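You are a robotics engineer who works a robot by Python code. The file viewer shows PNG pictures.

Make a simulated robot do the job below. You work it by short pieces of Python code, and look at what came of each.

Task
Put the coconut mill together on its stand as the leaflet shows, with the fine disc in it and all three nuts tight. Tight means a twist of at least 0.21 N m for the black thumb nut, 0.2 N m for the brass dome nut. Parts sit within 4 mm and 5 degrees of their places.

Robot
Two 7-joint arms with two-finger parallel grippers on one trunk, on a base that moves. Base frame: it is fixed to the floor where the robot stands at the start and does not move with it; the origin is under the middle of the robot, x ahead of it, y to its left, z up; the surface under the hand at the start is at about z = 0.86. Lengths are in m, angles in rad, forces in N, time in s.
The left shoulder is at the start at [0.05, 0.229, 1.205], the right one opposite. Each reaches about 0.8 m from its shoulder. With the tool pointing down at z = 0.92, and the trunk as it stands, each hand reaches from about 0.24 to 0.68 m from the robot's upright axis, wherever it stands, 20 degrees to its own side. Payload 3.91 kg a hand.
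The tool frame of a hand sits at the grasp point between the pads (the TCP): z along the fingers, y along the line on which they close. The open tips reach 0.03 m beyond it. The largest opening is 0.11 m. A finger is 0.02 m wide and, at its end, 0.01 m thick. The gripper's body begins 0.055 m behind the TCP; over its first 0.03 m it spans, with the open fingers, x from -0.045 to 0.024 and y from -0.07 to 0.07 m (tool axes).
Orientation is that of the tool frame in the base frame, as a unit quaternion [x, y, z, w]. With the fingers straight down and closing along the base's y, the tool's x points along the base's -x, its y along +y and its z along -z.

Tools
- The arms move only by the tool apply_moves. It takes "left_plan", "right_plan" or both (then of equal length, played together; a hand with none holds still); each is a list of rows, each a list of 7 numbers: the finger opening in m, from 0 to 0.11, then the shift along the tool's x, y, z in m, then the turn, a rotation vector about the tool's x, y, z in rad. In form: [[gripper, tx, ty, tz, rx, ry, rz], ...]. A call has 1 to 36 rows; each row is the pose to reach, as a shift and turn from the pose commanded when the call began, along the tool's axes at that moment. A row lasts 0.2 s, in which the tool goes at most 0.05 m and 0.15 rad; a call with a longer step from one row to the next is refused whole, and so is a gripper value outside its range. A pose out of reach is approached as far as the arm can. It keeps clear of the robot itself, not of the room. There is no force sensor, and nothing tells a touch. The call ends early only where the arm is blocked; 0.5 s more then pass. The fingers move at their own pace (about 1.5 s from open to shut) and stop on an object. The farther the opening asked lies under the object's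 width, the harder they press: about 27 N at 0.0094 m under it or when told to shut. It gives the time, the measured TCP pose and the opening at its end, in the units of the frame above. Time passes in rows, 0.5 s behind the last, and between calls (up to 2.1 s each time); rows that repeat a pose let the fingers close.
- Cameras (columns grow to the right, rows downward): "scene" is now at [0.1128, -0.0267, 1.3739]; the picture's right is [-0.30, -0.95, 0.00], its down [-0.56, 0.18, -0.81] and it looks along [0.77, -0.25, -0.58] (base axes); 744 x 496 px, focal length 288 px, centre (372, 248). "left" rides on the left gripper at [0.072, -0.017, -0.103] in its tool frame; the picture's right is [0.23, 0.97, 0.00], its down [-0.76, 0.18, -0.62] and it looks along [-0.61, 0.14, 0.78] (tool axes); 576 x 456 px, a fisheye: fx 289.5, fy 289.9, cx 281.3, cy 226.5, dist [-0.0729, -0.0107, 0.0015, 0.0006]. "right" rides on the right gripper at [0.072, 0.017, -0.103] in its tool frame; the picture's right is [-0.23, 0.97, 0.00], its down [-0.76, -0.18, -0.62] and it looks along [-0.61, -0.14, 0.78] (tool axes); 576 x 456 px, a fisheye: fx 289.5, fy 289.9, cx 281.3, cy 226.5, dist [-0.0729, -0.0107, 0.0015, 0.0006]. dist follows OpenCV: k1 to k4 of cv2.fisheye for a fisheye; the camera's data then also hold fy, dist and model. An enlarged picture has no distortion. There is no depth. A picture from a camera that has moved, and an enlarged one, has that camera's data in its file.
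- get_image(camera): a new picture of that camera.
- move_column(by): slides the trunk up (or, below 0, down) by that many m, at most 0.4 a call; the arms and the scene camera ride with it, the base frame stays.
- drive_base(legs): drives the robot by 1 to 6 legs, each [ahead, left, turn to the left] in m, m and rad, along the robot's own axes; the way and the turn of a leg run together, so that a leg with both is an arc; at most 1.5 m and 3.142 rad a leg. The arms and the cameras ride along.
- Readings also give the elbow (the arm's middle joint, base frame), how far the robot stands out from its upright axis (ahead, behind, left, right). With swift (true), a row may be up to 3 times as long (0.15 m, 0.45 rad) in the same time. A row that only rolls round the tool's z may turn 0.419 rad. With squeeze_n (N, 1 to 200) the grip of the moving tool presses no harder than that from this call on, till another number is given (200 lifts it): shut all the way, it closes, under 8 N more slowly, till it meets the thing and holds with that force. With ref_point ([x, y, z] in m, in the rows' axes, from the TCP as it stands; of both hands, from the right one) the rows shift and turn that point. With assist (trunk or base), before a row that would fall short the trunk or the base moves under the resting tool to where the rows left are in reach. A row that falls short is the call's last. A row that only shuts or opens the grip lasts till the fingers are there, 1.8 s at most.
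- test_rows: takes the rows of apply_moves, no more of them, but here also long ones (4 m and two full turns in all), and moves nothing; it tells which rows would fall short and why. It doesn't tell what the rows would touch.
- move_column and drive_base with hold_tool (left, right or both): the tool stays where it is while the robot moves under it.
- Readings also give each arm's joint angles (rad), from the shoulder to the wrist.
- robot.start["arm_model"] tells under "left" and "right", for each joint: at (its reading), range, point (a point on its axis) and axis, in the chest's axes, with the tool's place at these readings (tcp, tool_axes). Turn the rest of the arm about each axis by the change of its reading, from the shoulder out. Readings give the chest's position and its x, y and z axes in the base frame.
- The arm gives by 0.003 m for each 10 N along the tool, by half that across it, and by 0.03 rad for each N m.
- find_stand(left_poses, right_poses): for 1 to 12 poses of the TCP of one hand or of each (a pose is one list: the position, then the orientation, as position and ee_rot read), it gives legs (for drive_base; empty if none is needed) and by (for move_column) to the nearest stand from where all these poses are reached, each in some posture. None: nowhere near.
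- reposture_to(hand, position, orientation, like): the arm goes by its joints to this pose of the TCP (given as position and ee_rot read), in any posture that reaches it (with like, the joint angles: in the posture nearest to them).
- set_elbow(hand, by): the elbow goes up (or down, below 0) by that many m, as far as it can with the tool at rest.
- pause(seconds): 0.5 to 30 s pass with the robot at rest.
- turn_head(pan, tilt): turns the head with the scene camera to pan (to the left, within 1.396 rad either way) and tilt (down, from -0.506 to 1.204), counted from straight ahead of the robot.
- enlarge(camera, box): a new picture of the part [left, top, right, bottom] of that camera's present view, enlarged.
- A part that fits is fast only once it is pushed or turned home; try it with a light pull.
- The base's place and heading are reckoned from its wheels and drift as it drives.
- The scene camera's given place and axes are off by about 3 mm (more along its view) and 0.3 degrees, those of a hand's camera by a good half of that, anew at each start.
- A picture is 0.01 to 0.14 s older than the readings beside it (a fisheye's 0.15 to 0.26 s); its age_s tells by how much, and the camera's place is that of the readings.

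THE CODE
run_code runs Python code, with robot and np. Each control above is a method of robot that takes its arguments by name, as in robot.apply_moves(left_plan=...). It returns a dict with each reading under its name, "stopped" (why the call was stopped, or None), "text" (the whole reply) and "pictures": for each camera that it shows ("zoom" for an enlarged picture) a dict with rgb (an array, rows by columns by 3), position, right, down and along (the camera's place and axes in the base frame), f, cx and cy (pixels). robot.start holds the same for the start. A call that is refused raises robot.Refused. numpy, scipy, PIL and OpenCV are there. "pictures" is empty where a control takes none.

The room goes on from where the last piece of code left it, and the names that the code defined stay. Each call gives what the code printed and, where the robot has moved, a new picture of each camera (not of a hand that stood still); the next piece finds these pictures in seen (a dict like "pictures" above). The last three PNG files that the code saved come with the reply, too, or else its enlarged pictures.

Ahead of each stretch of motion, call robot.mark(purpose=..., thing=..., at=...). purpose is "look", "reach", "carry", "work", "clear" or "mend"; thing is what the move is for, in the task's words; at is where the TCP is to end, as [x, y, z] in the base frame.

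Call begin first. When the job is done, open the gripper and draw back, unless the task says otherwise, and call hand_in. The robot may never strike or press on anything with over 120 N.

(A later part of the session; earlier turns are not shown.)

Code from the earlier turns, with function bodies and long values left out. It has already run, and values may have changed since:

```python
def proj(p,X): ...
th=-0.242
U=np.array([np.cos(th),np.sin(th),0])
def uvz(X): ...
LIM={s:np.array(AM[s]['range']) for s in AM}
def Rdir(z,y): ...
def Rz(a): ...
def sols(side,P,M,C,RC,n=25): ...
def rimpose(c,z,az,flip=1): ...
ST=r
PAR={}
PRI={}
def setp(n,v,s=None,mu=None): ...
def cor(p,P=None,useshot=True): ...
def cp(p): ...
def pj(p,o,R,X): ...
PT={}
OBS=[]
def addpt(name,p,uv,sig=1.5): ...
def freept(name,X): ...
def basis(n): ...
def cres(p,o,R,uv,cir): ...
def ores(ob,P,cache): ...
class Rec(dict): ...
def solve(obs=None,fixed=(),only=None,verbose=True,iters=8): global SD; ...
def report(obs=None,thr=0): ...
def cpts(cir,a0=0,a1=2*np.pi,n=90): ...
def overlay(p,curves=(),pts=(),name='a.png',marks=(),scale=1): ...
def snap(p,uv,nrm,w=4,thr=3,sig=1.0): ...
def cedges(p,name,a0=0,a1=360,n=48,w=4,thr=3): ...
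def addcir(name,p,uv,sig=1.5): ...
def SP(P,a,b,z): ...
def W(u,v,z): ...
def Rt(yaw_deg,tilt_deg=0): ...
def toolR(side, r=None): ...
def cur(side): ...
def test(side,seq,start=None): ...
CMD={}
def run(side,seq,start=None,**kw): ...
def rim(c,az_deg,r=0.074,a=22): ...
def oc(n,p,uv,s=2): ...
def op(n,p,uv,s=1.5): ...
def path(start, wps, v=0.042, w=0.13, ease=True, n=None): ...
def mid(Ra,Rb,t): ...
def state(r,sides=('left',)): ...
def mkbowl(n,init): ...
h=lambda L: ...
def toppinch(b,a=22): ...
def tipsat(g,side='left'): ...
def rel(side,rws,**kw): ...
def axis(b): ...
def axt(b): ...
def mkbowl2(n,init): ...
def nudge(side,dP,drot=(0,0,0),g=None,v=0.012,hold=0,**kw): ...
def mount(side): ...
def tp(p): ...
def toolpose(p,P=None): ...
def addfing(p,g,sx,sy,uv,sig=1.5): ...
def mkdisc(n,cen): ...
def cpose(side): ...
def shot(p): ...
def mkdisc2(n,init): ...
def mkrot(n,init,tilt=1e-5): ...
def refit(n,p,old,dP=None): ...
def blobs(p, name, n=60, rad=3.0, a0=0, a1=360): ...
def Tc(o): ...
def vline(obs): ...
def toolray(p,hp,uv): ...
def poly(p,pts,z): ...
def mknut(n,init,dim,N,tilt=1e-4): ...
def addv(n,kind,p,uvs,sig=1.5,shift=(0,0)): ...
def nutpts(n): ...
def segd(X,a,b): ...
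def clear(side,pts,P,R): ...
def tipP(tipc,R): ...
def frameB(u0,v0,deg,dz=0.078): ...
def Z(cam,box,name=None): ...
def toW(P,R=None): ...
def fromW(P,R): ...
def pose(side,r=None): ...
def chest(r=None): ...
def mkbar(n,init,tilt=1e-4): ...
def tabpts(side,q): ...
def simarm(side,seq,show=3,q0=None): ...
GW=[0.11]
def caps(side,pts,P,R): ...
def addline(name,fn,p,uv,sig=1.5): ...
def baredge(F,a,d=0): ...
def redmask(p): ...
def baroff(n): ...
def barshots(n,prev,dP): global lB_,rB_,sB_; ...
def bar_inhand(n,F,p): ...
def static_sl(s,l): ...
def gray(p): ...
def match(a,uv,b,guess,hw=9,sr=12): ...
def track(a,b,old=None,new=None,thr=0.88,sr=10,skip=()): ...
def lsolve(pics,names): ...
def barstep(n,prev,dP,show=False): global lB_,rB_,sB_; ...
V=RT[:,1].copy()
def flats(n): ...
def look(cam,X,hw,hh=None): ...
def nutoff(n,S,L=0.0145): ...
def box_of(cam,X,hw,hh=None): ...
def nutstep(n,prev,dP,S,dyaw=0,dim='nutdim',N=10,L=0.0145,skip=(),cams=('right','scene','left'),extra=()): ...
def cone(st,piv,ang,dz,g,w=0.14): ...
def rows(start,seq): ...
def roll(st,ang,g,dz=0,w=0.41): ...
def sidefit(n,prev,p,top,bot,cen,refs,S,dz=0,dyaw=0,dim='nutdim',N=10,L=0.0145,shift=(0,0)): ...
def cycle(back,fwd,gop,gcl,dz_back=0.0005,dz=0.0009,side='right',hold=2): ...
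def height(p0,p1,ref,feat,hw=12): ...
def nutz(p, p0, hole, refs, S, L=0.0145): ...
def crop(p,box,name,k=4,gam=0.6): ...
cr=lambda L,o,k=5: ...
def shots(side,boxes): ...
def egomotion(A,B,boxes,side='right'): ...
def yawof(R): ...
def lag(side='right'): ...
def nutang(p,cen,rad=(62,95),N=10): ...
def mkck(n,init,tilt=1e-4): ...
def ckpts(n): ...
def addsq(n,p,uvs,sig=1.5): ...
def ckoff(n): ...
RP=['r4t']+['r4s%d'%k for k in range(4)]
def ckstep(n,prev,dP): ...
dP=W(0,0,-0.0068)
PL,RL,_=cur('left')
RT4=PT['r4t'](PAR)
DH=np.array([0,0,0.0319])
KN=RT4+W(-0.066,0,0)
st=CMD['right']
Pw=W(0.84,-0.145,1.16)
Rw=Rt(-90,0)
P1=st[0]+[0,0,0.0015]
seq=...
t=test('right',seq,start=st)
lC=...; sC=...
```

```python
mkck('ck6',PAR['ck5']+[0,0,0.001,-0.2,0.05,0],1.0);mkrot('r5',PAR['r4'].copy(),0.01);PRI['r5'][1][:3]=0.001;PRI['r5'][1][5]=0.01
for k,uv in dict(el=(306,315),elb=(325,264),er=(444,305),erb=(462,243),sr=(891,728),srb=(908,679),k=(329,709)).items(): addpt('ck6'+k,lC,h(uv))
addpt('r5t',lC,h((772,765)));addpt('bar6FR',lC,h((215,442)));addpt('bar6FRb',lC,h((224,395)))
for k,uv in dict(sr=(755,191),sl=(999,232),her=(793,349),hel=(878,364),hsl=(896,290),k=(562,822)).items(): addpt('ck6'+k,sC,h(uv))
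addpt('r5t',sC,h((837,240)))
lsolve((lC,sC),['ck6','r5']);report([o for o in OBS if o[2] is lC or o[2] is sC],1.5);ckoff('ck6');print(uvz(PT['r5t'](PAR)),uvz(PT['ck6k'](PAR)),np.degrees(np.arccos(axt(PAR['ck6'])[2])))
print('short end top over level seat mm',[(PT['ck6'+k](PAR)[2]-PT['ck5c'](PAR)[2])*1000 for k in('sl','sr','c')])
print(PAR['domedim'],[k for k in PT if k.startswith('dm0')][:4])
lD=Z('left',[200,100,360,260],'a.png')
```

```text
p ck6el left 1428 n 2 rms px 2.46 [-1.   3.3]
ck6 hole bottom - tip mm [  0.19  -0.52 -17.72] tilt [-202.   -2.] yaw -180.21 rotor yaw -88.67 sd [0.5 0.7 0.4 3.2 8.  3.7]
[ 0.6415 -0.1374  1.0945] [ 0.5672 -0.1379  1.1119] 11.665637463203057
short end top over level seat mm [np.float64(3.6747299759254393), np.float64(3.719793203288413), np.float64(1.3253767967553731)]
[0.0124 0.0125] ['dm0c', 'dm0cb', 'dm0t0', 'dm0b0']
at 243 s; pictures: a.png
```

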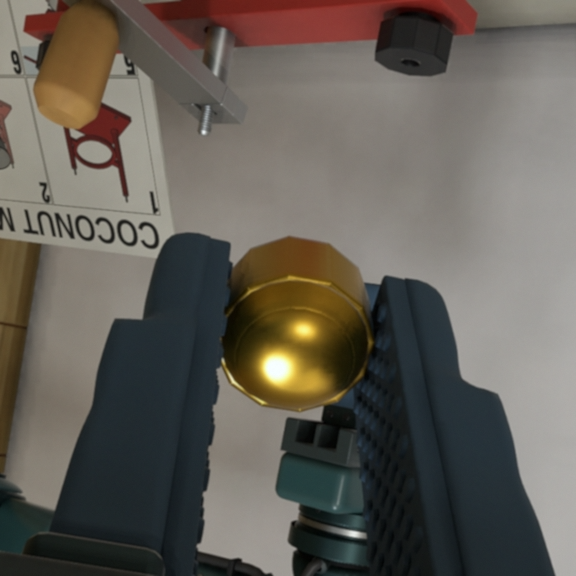

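```python
RT5=PT['r5t'](PAR);st=cur('left');Rv=Rt(-42,0);Pv=RT5+[0,0,0.0125]-Rv@DH
seq=path(st,[(Pv+W(-0.05,0.05,0.04),mid(st[1],Rv,0.8),0.018),(Pv,Rv,0.018,0.022)])
t=test('left',seq,start=st)
if 'every row' in t['text']:
    robot.mark(purpose='carry',thing='brass dome nut',at=list(map(float,fromW(Pv-[0,0,0.019],Rv)[0])))
    r=run('left',seq+seq[-1:]*2,start=st)
    mknut('dm1',np.r_[Pv+[0,0,-0.0194],0,0,np.radians(-42+15)+th],'domedim',12,0.02)
    X=RT5+[0,0,0.008]
    BX=dict(left=box_of('left',X,75),scene=box_of('scene',X,32,22),right=box_of('right',X,30))
    NP={c:Z(c,BX[c]) for c in BX}
    for c,nm in zip(BX,('a.png','b.png','c.png')): overlay(NP[c],[],nutpts('dm1')+['r5t','ck6sl','ck6sr'],nm,scale=2)
```

```text
12 rows: every row is in reach
t 246.3 stopped None chest [0.2108, -0.3349, 1.2814]
left uvz [ 0.6417 -0.1359  1.1371] grip 0.0232 q [1.986, -0.112, -1.841, 1.525, 2.016, -1.299, 0.099] elb [0.426 0.076 1.398]
   err mm(uvz) [ 0.3  1.5 -1.8] rot mrad(uvz) [ 0.2 -1.6 -2. ]
at 246 s; pictures: scene, left, a.png, b.png, c.png
```

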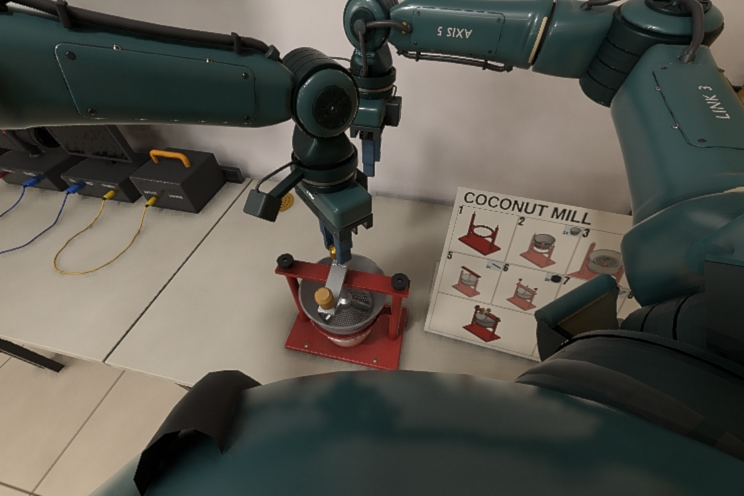

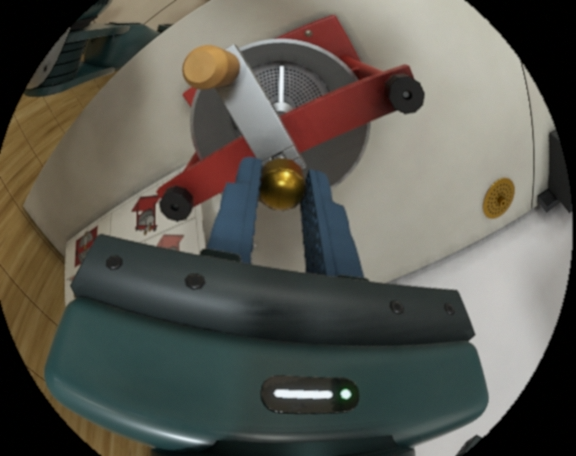

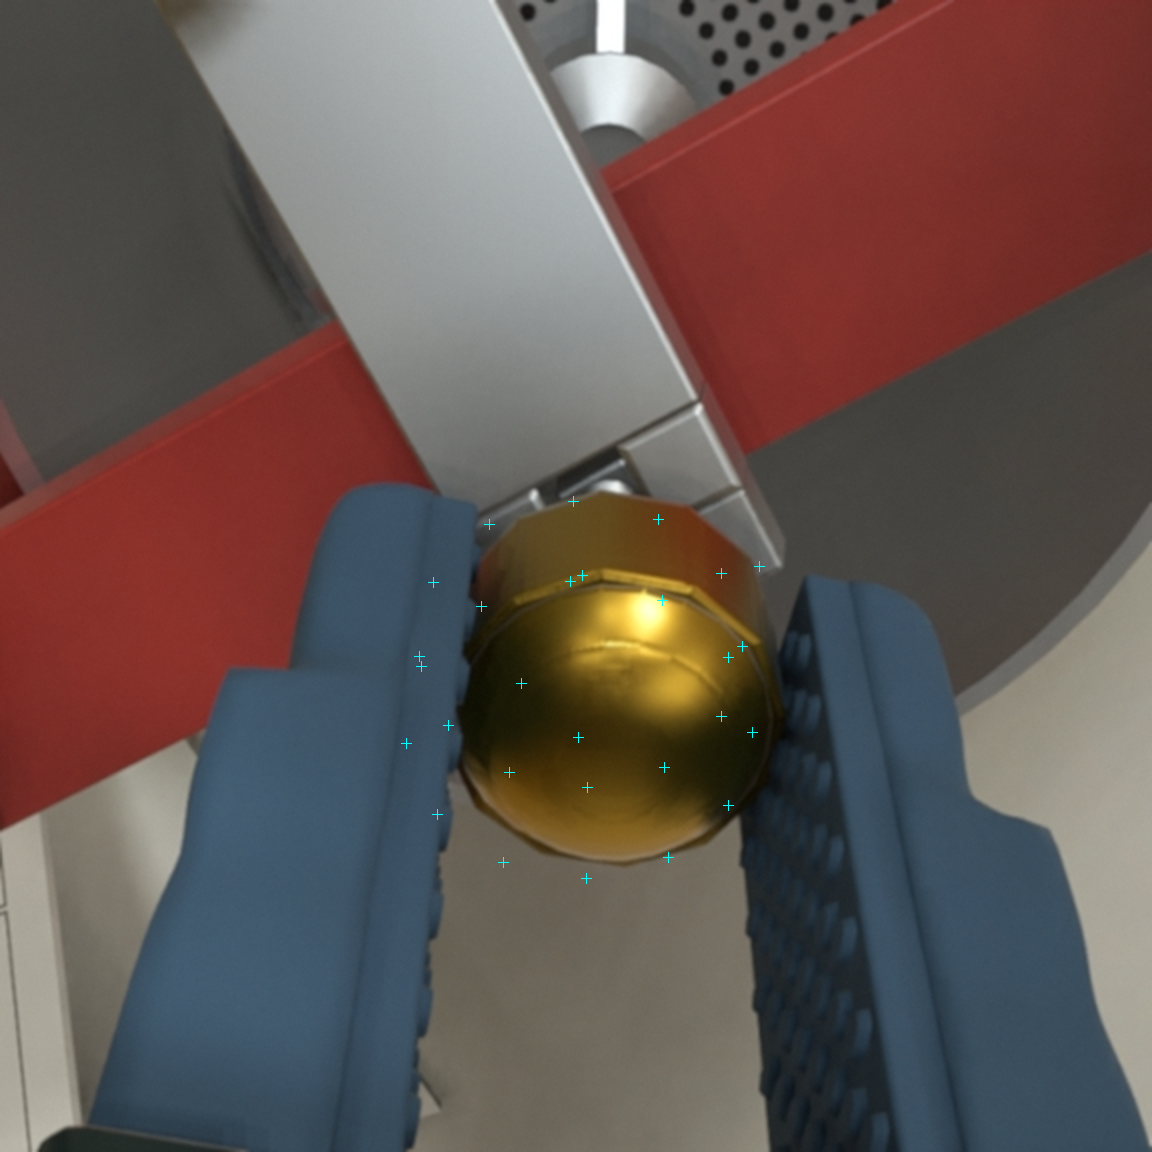

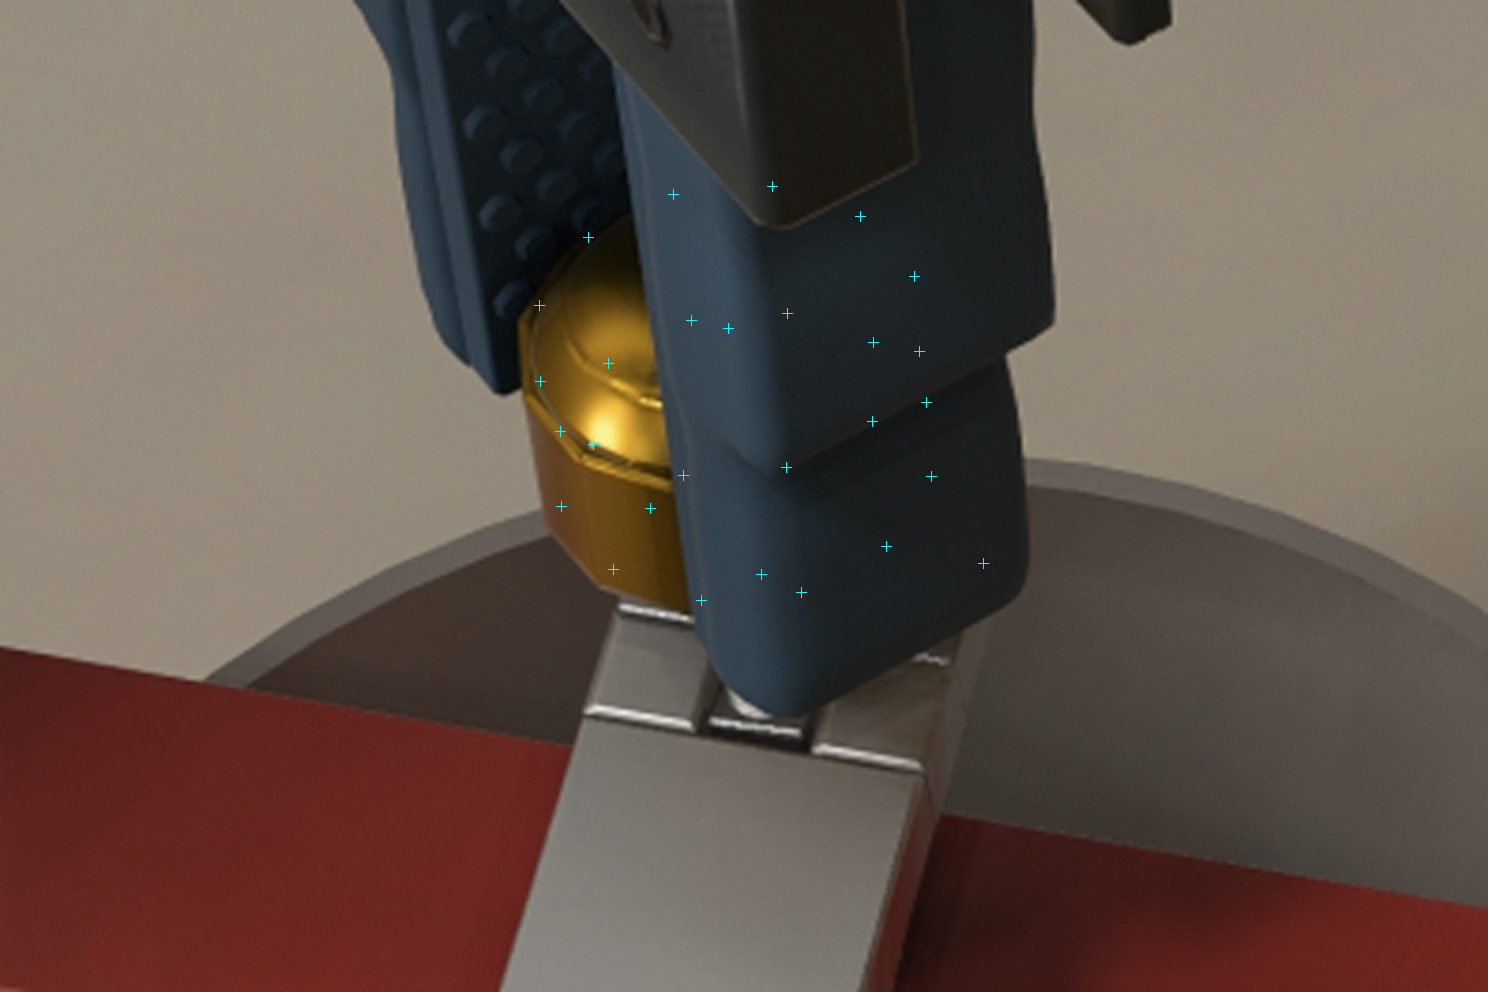

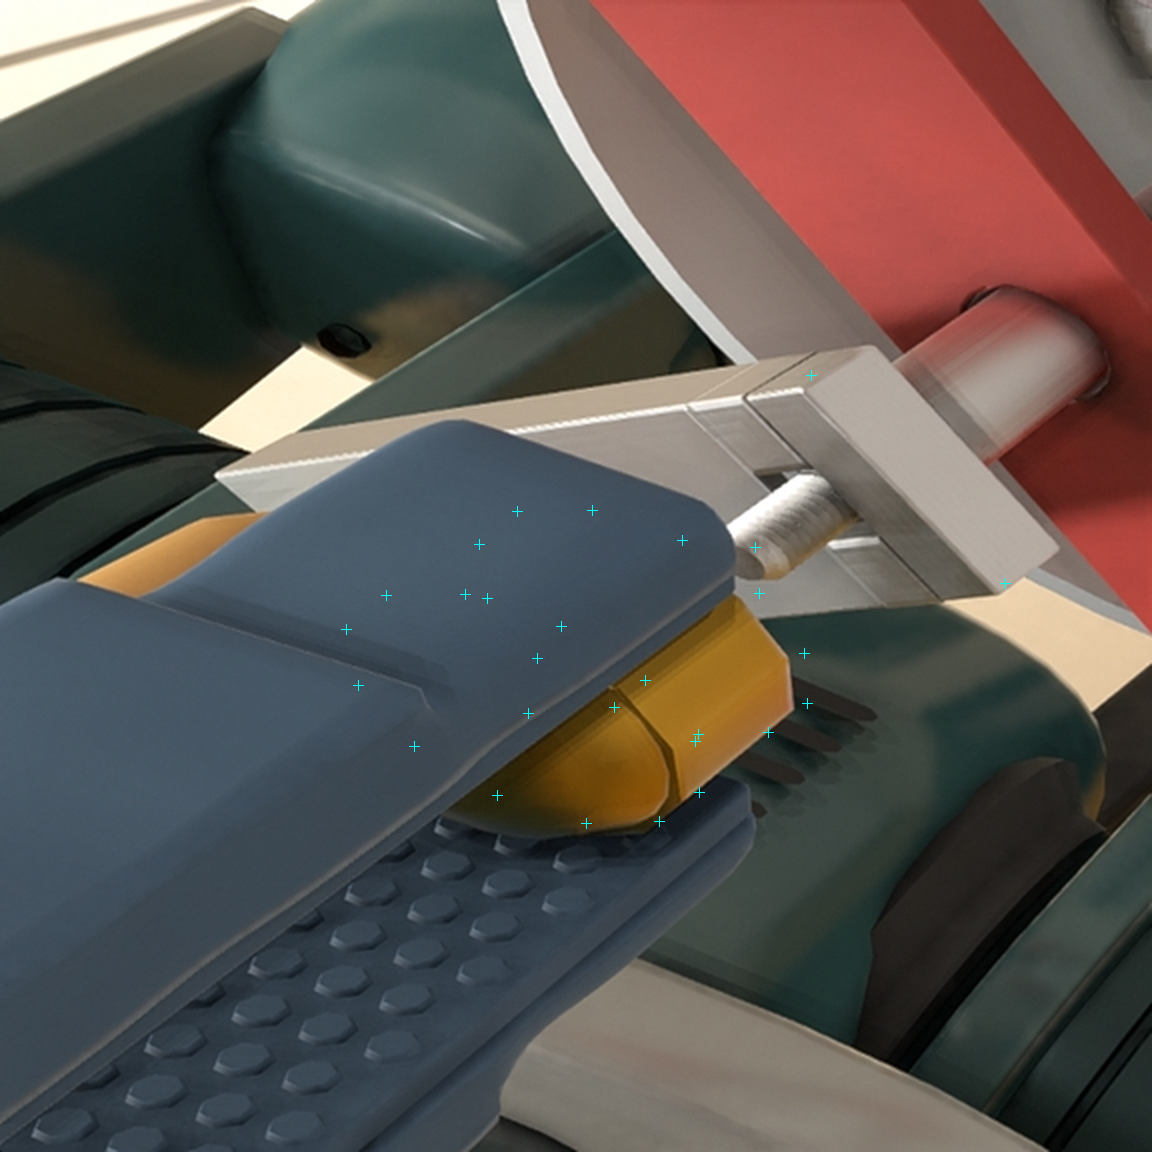

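```python
lH,sH,rH=NP['left'],NP['scene'],NP['right']
addv('dm1','t',lH,h([(602,570),(692,588),(758,643),(513,597),(624,866),(541,853),(705,843),(475,806)]),shift=(17,-6));addv('dm1','b',lH,h([(601,492),(686,507),(518,517),(749,560)]),shift=(14,-5))
for k,uv in dict(sr=(780,568),her=(622,448),hel=(538,489)).items(): addpt('ck6'+k,lH,h(uv))
addsq('r5',lH,h([(557,493)])-[14,-4]*np.array(1)*0,2) if False else None
addv('dm1','t',sH,h([(524,392),(577,457),(520,318)]),2,shift=(-8,6));addv('dm1','b',sH,h([(548,522),(601,586)]),2,shift=(-7,8))
for k,uv in dict(her=(699,736),hel=(812,753)).items(): addpt('ck6'+k,sH,h(uv),2)
addv('dm1','b',rH,h([(743,599),(789,658),(793,707)]),2,shift=(-8,3));addv('dm1','t',rH,h([(679,802),(650,830),(668,748)]),2.5,shift=(-10,4))
addpt('r5t',rH,h((751,563)),2)
for k,uv in dict(sr=(807,388),srb=(873,346),sl=(998,594),slb=(1059,548),er=(215,476)).items(): addpt('ck6'+k,rH,h(uv),2)
pics=(lH,sH,rH,lC,sC);lsolve(pics,['dm1','ck6','r5']);report([o for o in OBS if any(o[2] is q for q in pics)],1.8)
RT5=PT['r5t'](PAR);print(uvz(RT5));d=nutoff('dm1',RT5,0.0125)
for c,nm in zip(BX,('a.png','b.png','c.png')): overlay(NP[c],[],nutpts('dm1')+['r5t','ck6sl','ck6sr','ck6her','ck6hel'],nm,scale=1)
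```

```text
p ck6el left 1428 n 2 rms px 2.32 [-0.9  3.2]
p ck6her left 990 n 2 rms px 1.81 [-2.2 -1.4]
p ck6her scene 3249 n 2 rms px 2.08 [-2.3 -1.8]
p dm1t11 right 1090 n 2 rms px 1.89 [ 1.8 -2. ]
p dm1t10 right 1090 n 2 rms px 1.85 [-2.6 -0.4]
p dm1t0 right 1090 n 2 rms px 2.88 [ 3.9 -1.2]
[ 0.6415 -0.1374  1.0944]
dm1 bottom-stud mm [-0.67  0.74 12.22] tilt mrad uv [2. 6.] sd [0.4 0.4 0.3 9.  7.7 5.9]
at 246 s; pictures: a.png, b.png, c.png
```

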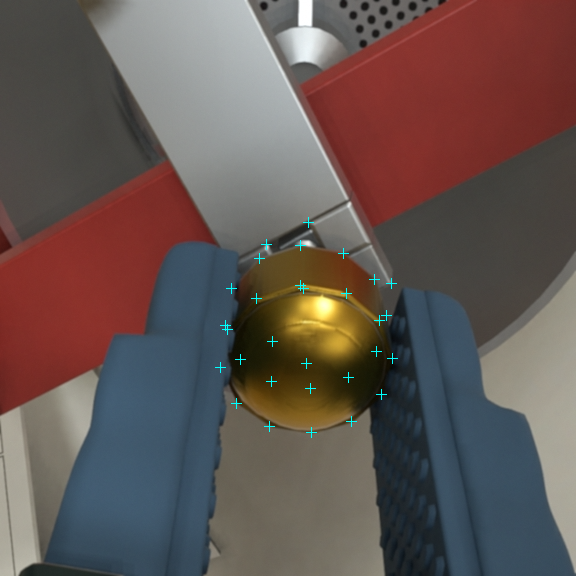

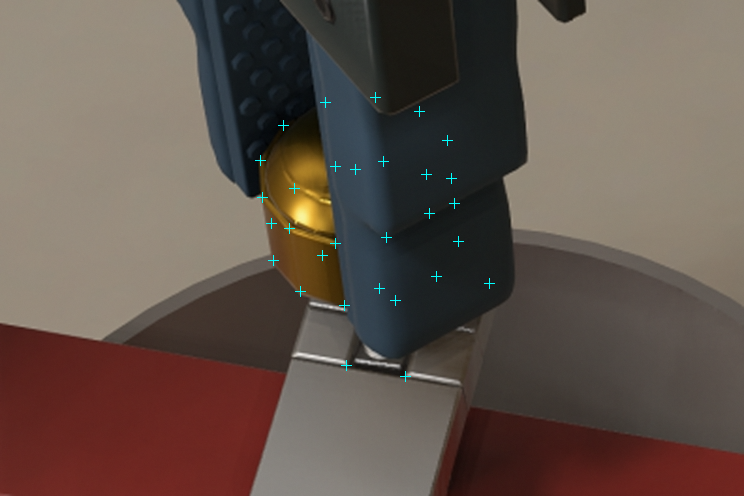

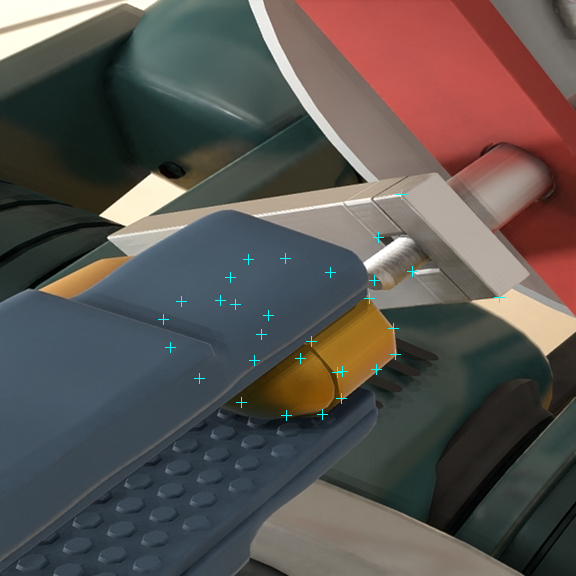

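```python
def dmstep(n,prev,dP):
    new={c:Z(c,BX[c]) for c in BX};mknut(n,PAR[prev]+np.r_[dP,0,0,0],'domedim',12,0.01)
    k=0
    for o in list(OBS):
        if o[2] is NP['left'] and o[1].startswith(prev):
            addpt(o[1].replace(prev,n),new['left'],o[3]);k+=1
    for o in list(OBS):
        if o[2] is NP['left'] and o[1].startswith('ck6'):
            gs=o[3]+proj(cp(new['left']),PT[o[1]](PAR))-proj(cp(NP['left']),PT[o[1]](PAR));m,s=match(NP['left'],o[3],new['left'],gs,sr=14)
            if s>0.88: addpt(o[1],new['left'],m);k+=1
    print('tracked',k,[track(NP[c],new[c],prev,n,sr=14,skip=('r5t',)) for c in('scene','right')])
    pics=tuple(new.values());lsolve(pics,[n]);report([o for o in OBS if any(o[2] is q for q in pics)],1.8);NP.update(new);d=nutoff(n,RT5,0.0125)
    for c,nm in zip(BX,('a.png','b.png','c.png')): overlay(NP[c],[],nutpts(n)+['r5t','ck6sl','ck6sr','ck6her','ck6hel'],nm,scale=1)
    return d
dP=W(0.0006,-0.0001,-0.011)
r=nudge('left',dP,v=0.005,hold=2);d=dmstep('dm2','dm1',dP+W(0,-0.0007,0))
```

```text
t 247.6 stopped None chest [0.2108, -0.3351, 1.2814]
left uvz [ 0.6426 -0.1381  1.1268] grip 0.0232 q [1.967, -0.12, -1.854, 1.527, 1.998, -1.283, 0.108] elb [0.43  0.072 1.397]
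   err mm(uvz) [ 0.6 -0.6 -1.1] rot mrad(uvz) [-2.  -2.4 -1.7]
tracked 12 [4, 9]
p dm2t10 right 1090 n 2 rms px 2.29 [-3.  -1.3]
p dm2t0 right 1090 n 2 rms px 2.72 [ 3.8 -0.2]
dm2 bottom-stud mm [ 1.11 -0.58  0.87] tilt mrad uv [-1.  5.] sd [0.3 0.2 0.3 7.4 7.1 6.1]
at 248 s; pictures: scene, left, a.png, b.png, c.png
```

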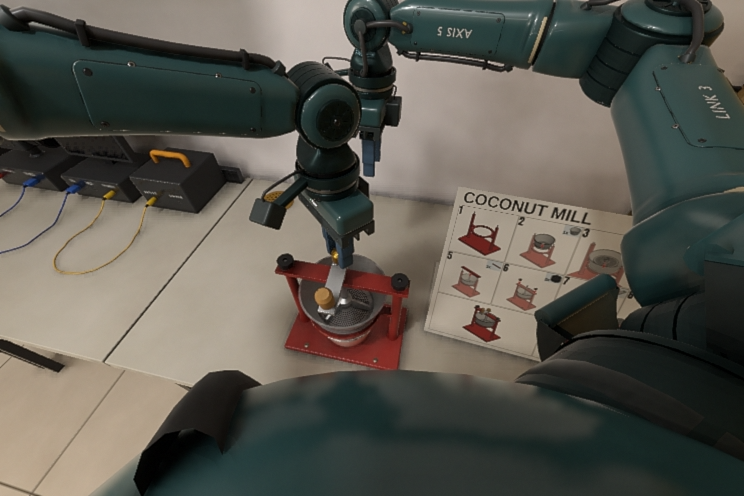

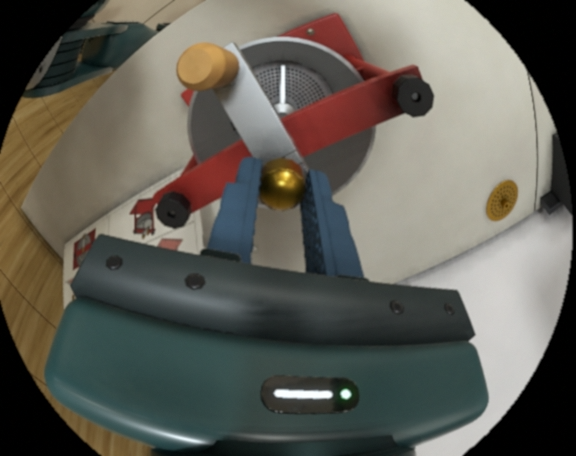

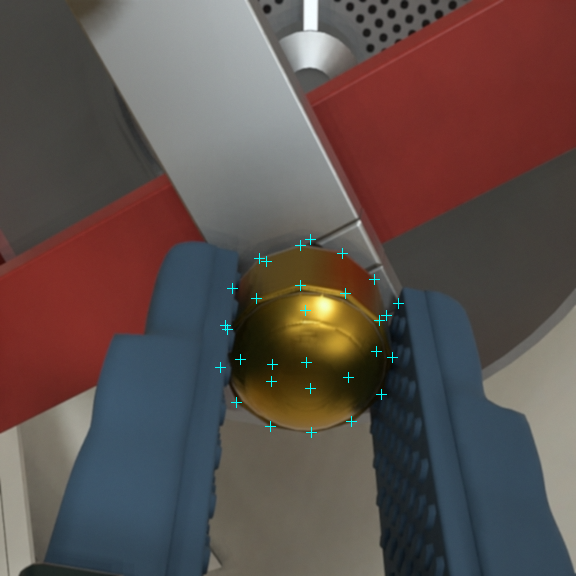

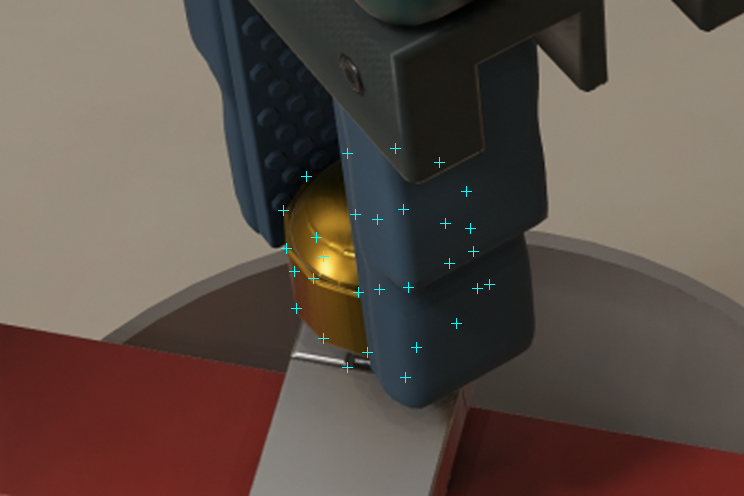

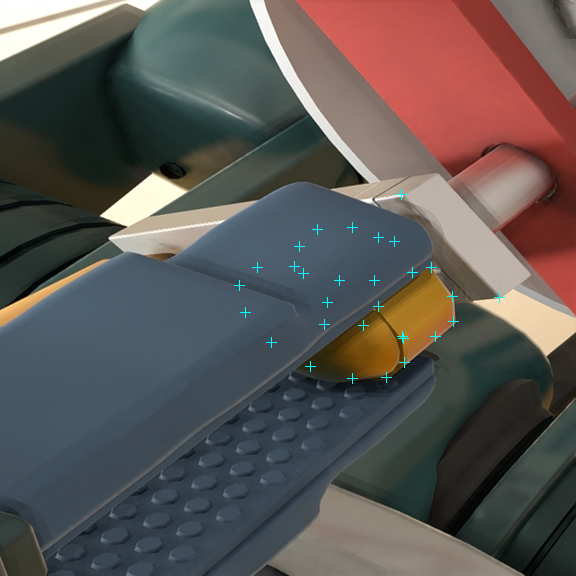

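```python
st=CMD['left'];l_=W(-0.001,0.0005,0)
seq=[(st[0]+l_+[0,0,-z],st[1],0.018) for z in(0,0.0005,0.0018,0.0033,0.0045,0.0045,0.0045)]
r=run('left',seq,start=st);d=dmstep('dm3','dm2',l_+[0,0,-0.0045])
```

```text
t 249.1 stopped None chest [0.2108, -0.3351, 1.2814]
left uvz [ 0.6414 -0.1378  1.1223] grip 0.0232 q [1.962, -0.119, -1.859, 1.534, 1.99, -1.274, 0.113] elb [0.431 0.076 1.391]
   err mm(uvz) [ 0.3 -0.8 -1.1] rot mrad(uvz) [-2.3 -2.8 -2.5]
tracked 12 [2, 9]
p dm3t10 right 1090 n 2 rms px 1.88 [-2.4 -1.2]
p dm3t0 right 1090 n 2 rms px 3.51 [4.9 0.6]
dm3 bottom-stud mm [-0.35  0.21 -3.49] tilt mrad uv [-2.  4.] sd [0.6 0.2 0.5 7.4 7.2 6.2]
at 249 s; pictures: scene, left, a.png, b.png, c.png
```

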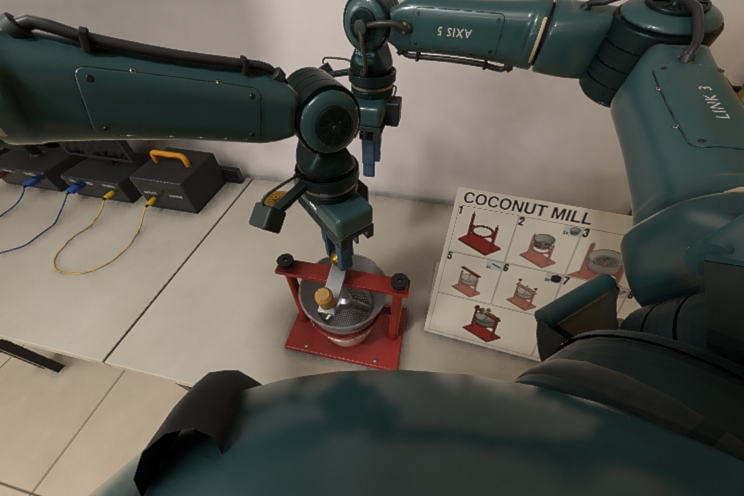

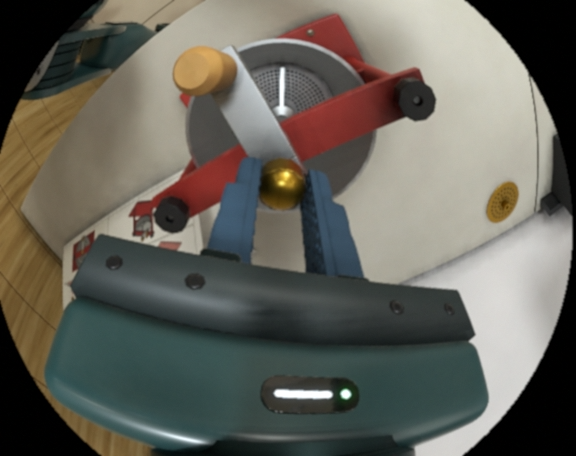

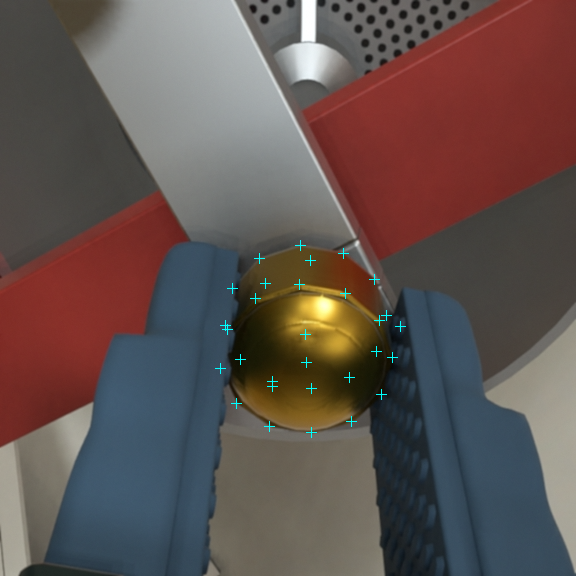

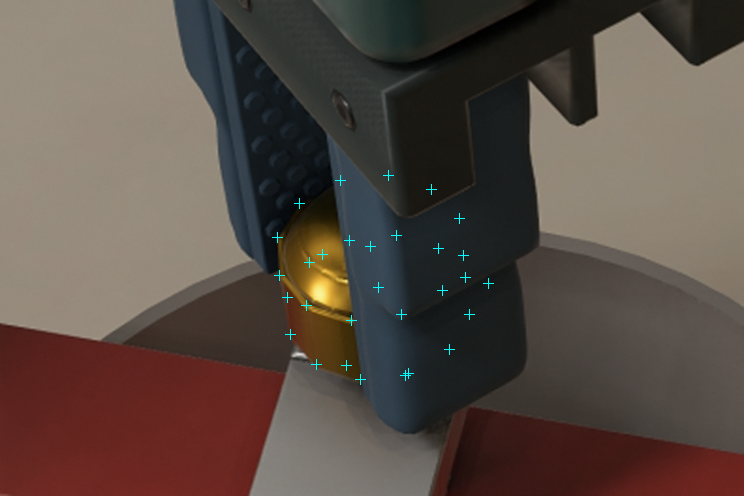

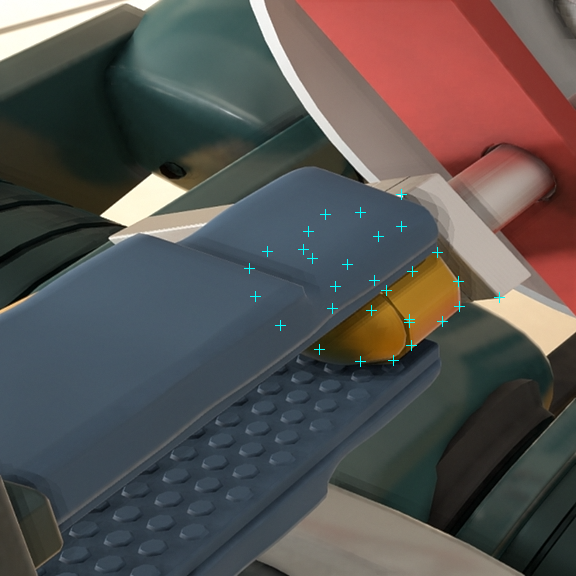

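```python
dP=W(0,0,-0.0036)
r=nudge('left',dP,v=0.0015,hold=2);d=dmstep('dm4','dm3',dP)
st=CMD['left'];robot.mark(purpose='clear',thing='brass dome nut',at=list(map(float,fromW(st[0]+[0,0,0.04],st[1])[0])))
r=rel('left',[[0.042,0,0,0,0,0,0]]*2)
new={c:Z(c,BX[c]) for c in BX}
for c,nm in zip(BX,('a.png','b.png','c.png')): overlay(new[c],[],nutpts('dm4')+['ck6sl','ck6sr'],nm,scale=2)
```

```text
t 250.6 stopped None chest [0.2109, -0.3351, 1.2814]
left uvz [ 0.64   -0.1374  1.1195] grip 0.023 q [1.957, -0.117, -1.864, 1.539, 1.983, -1.269, 0.117] elb [0.432 0.075 1.391]
   err mm(uvz) [-1.1 -0.4 -0.2] rot mrad(uvz) [-0.9 -1.  -3.5]
tracked 12 [2, 7]
p dm4t10 right 1090 n 2 rms px 3.35 [-4.7  0.4]
p dm4t0 right 1090 n 2 rms px 4.09 [4.8 3.3]
dm4 bottom-stud mm [-0.85  0.08 -7.26] tilt mrad uv [-3.  2.] sd [0.6 0.3 0.5 7.6 7.6 6.4]
t 251.6 stopped None chest [0.2108, -0.3351, 1.2814]
left uvz [ 0.64   -0.1375  1.1199] grip 0.0417 q [1.957, -0.117, -1.862, 1.539, 1.983, -1.269, 0.117] elb [0.432 0.075 1.391]
   err mm(uvz) [-1.1 -0.5  0.2] rot mrad(uvz) [-0.7 -1.1 -3.7]
at 252 s; pictures: scene, left, a.png, b.png, c.png
```

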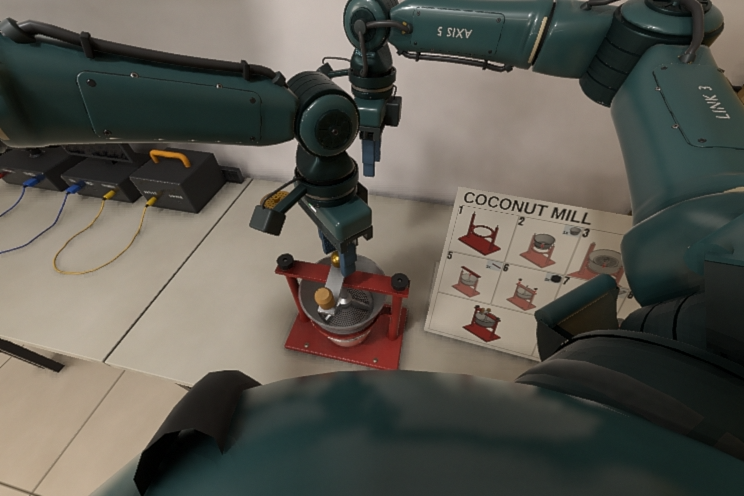

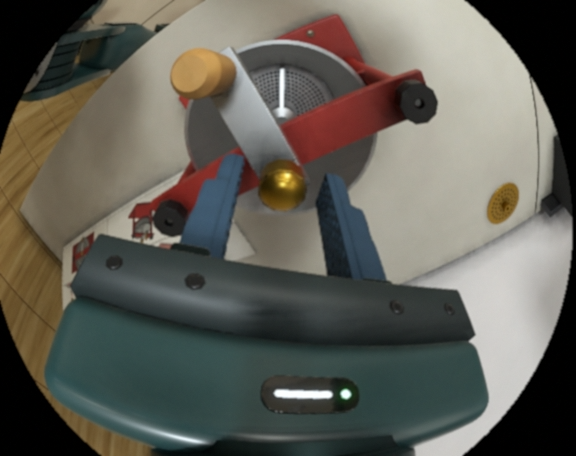

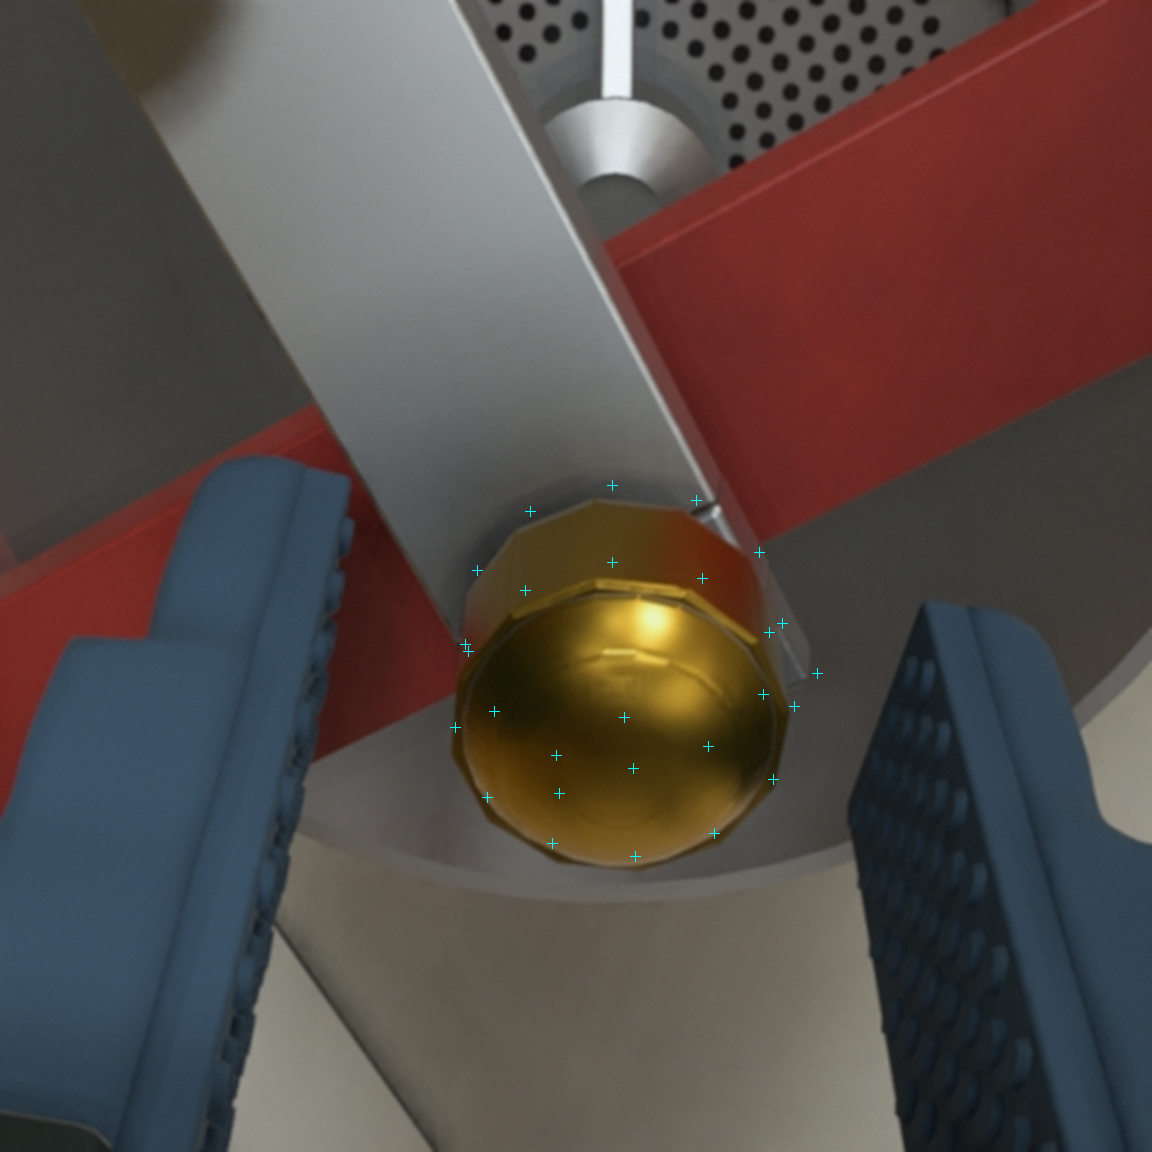

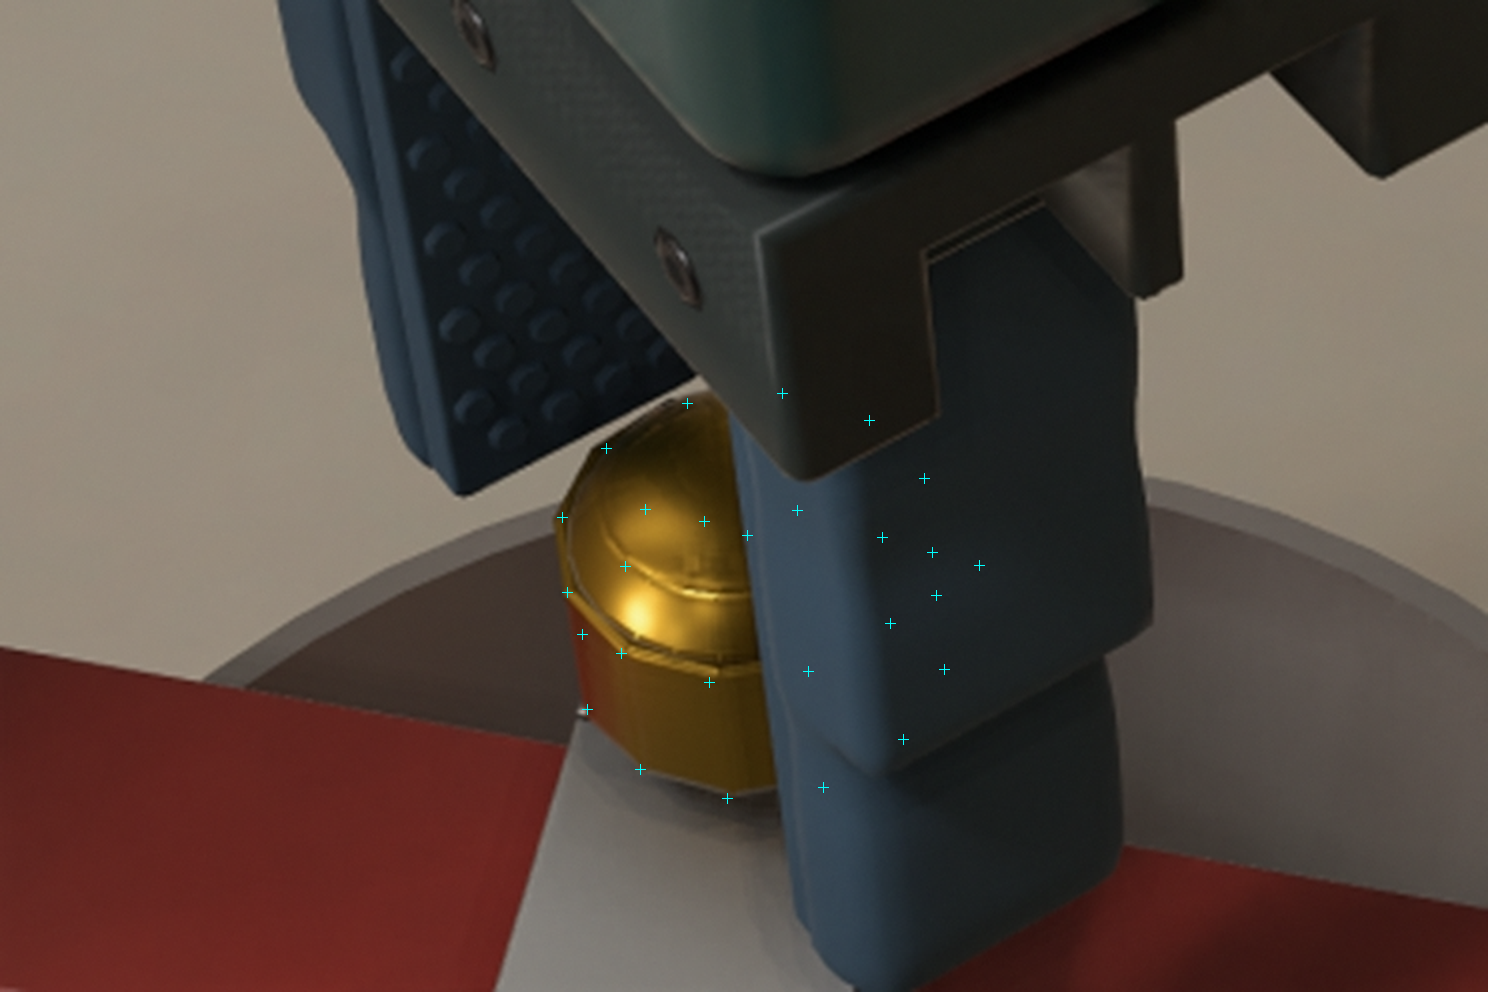

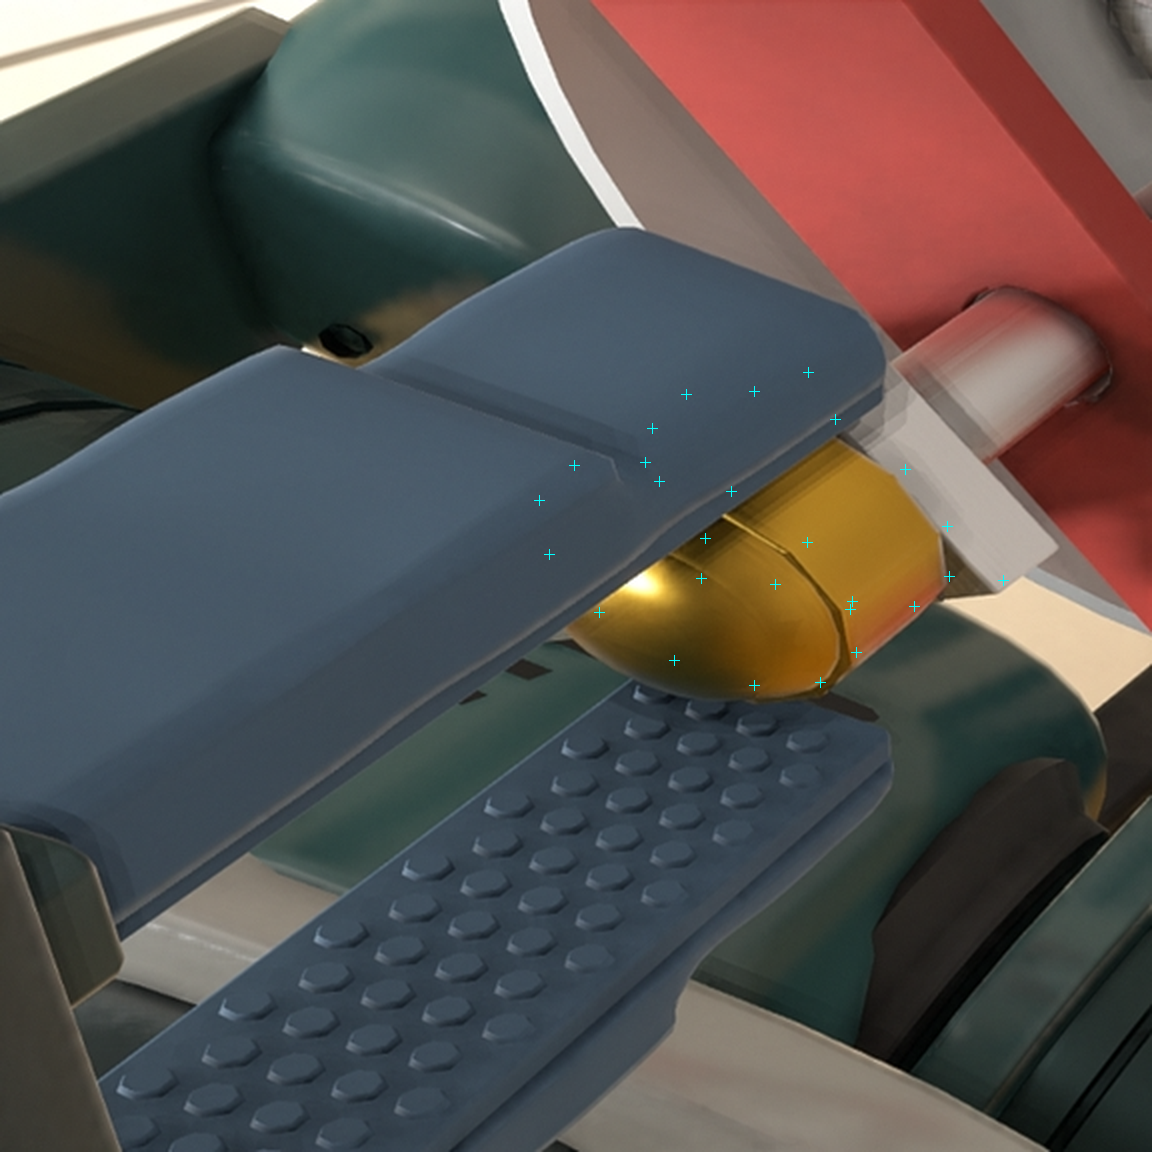

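```python
Fs=mkck('ck6',PAR['ck6'].copy(),1.0)
def ckframe(n):
    c=PT[n+'c'](PAR);ex=(PT[n+'el'](PAR)+PT[n+'er'](PAR))/2-c;ex/=np.linalg.norm(ex);ez=axt(PAR[n]);return c,np.array([ex,np.cross(ez,ex),ez]).T
cS,MS=ckframe('ck6');cL=np.r_[RT5[:2],PT['ck5c'](PAR)[2]];ML=np.array([-U,-V,[0,0,1.]]).T
Rk=Rt(-55,78);Pk=cL+ML@[0.066,0,0.0185]-Rk[:,2]*0.021
T_=MS@ML.T;RkS=T_@Rk;PkS=cS+T_@(Pk-cL);print(uvz(Pk),uvz(PkS))
st=CMD['left'];tipto=lambda T,R:T-R[:,2]*0.03
wps=[(st[0]+[0,0,0.035],st[1],0.042,0.025)]
for T,f in[(W(0.615,-0.115,1.15),0.3),(W(0.565,-0.095,1.135),0.68),(W(0.548,-0.103,1.105),0.96)]:
    R_=mid(st[1],RkS,f);wps.append((tipto(T,R_),R_,0.042))
wps.append((PkS-RkS[:,2]*0.024,RkS,0.042,0.02))
seq=path(st,wps,w=0.135)
def fingd(P,R,g):
    K=np.array([cS+MS@[0.066,0,z] for z in np.linspace(0,0.035,8)]);D=np.array([RT5+[0,0,z] for z in(-0.005,0,0.004)])
    F_=np.array([P+R@[x,s*(g/2+y),z] for s in(-1,1) for x in(-.01,0,.01) for y in(0,0.012) for z in np.linspace(-0.05,0.03,17)])
    f=lambda X,r:round(float(np.linalg.norm(F_[:,None]-X[None],axis=2).min()-r),3);return f(K,0.011),f(D,0.0124)
print([fingd(*s) for s in seq]);GW[0]=0.042;simarm('left',seq,show=2);t=test('left',seq+[(PkS,RkS,0.042),(Pk,Rk,0.015)],start=st)
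```

```text
[ 0.5638 -0.1205  1.1056] [ 0.5593 -0.1208  1.091 ]
[(0.034, 0.009), (0.04, 0.021), (0.041, 0.03), (0.037, 0.039), (0.034, 0.048), (0.032, 0.054), (0.03, 0.06), (0.03, 0.067), (0.034, 0.074), (0.035, 0.076), (0.032, 0.076), (0.031, 0.075), (0.032, 0.074), (0.027, 0.067), (0.017, 0.054), (0.014, 0.048)]
0 [ 0.641 -0.137  1.134] [ 1.98 -0.11 -1.84  1.53  2.   -1.3   0.11] elb [0.43 0.07 1.4 ] f-1 0.209 f-1 0.021 0.387 
2 [ 0.636 -0.132  1.165] [ 2.01  0.   -1.78  1.63  1.99 -1.23  0.1 ] elb [0.41 0.09 1.41] f-1 0.227 f-1 0.044 0.399 
4 [ 0.612 -0.111  1.177] [ 1.98  0.26 -1.75  1.89  1.89 -1.01  0.08] elb [0.36 0.16 1.4 ] f-1 0.258 f1 0.062 0.435 
6 [ 0.586 -0.092  1.173] [ 1.9   0.51 -1.75  2.1   1.77 -0.79  0.02] elb [0.3  0.2  1.37] f-1 0.282 f1 0.074 0.471 
8 [ 0.558 -0.077  1.159] [ 1.75  0.74 -1.76  2.25  1.68 -0.55 -0.15] elb [0.24 0.23 1.32] f1 0.301 f1 0.084 0.496 
10 [ 0.541 -0.077  1.14 ] [ 1.5   0.89 -1.73  2.3   1.78 -0.34 -0.54] elb [0.2  0.24 1.26] f1 0.303 f1 0.082 0.511 
12 [ 0.53  -0.079  1.113] [ 0.96  0.93 -1.39  2.23  2.21 -0.36 -1.3 ] elb [0.16 0.22 1.17] f1 0.297 f1 0.077 0.521 
14 [ 0.541 -0.096  1.096] [ 0.8   0.84 -1.31  2.16  2.27 -0.38 -1.49] elb [0.17 0.2  1.13] f1 0.273 f1 0.06 0.511 
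15 [ 0.545 -0.102  1.093] [ 0.78  0.82 -1.31  2.14  2.27 -0.37 -1.5 ] elb [0.17 0.2  1.12] f1 0.266 f1 0.055 0.507 
18 rows: every row is in reach
at 252 s; pictures: scene
```

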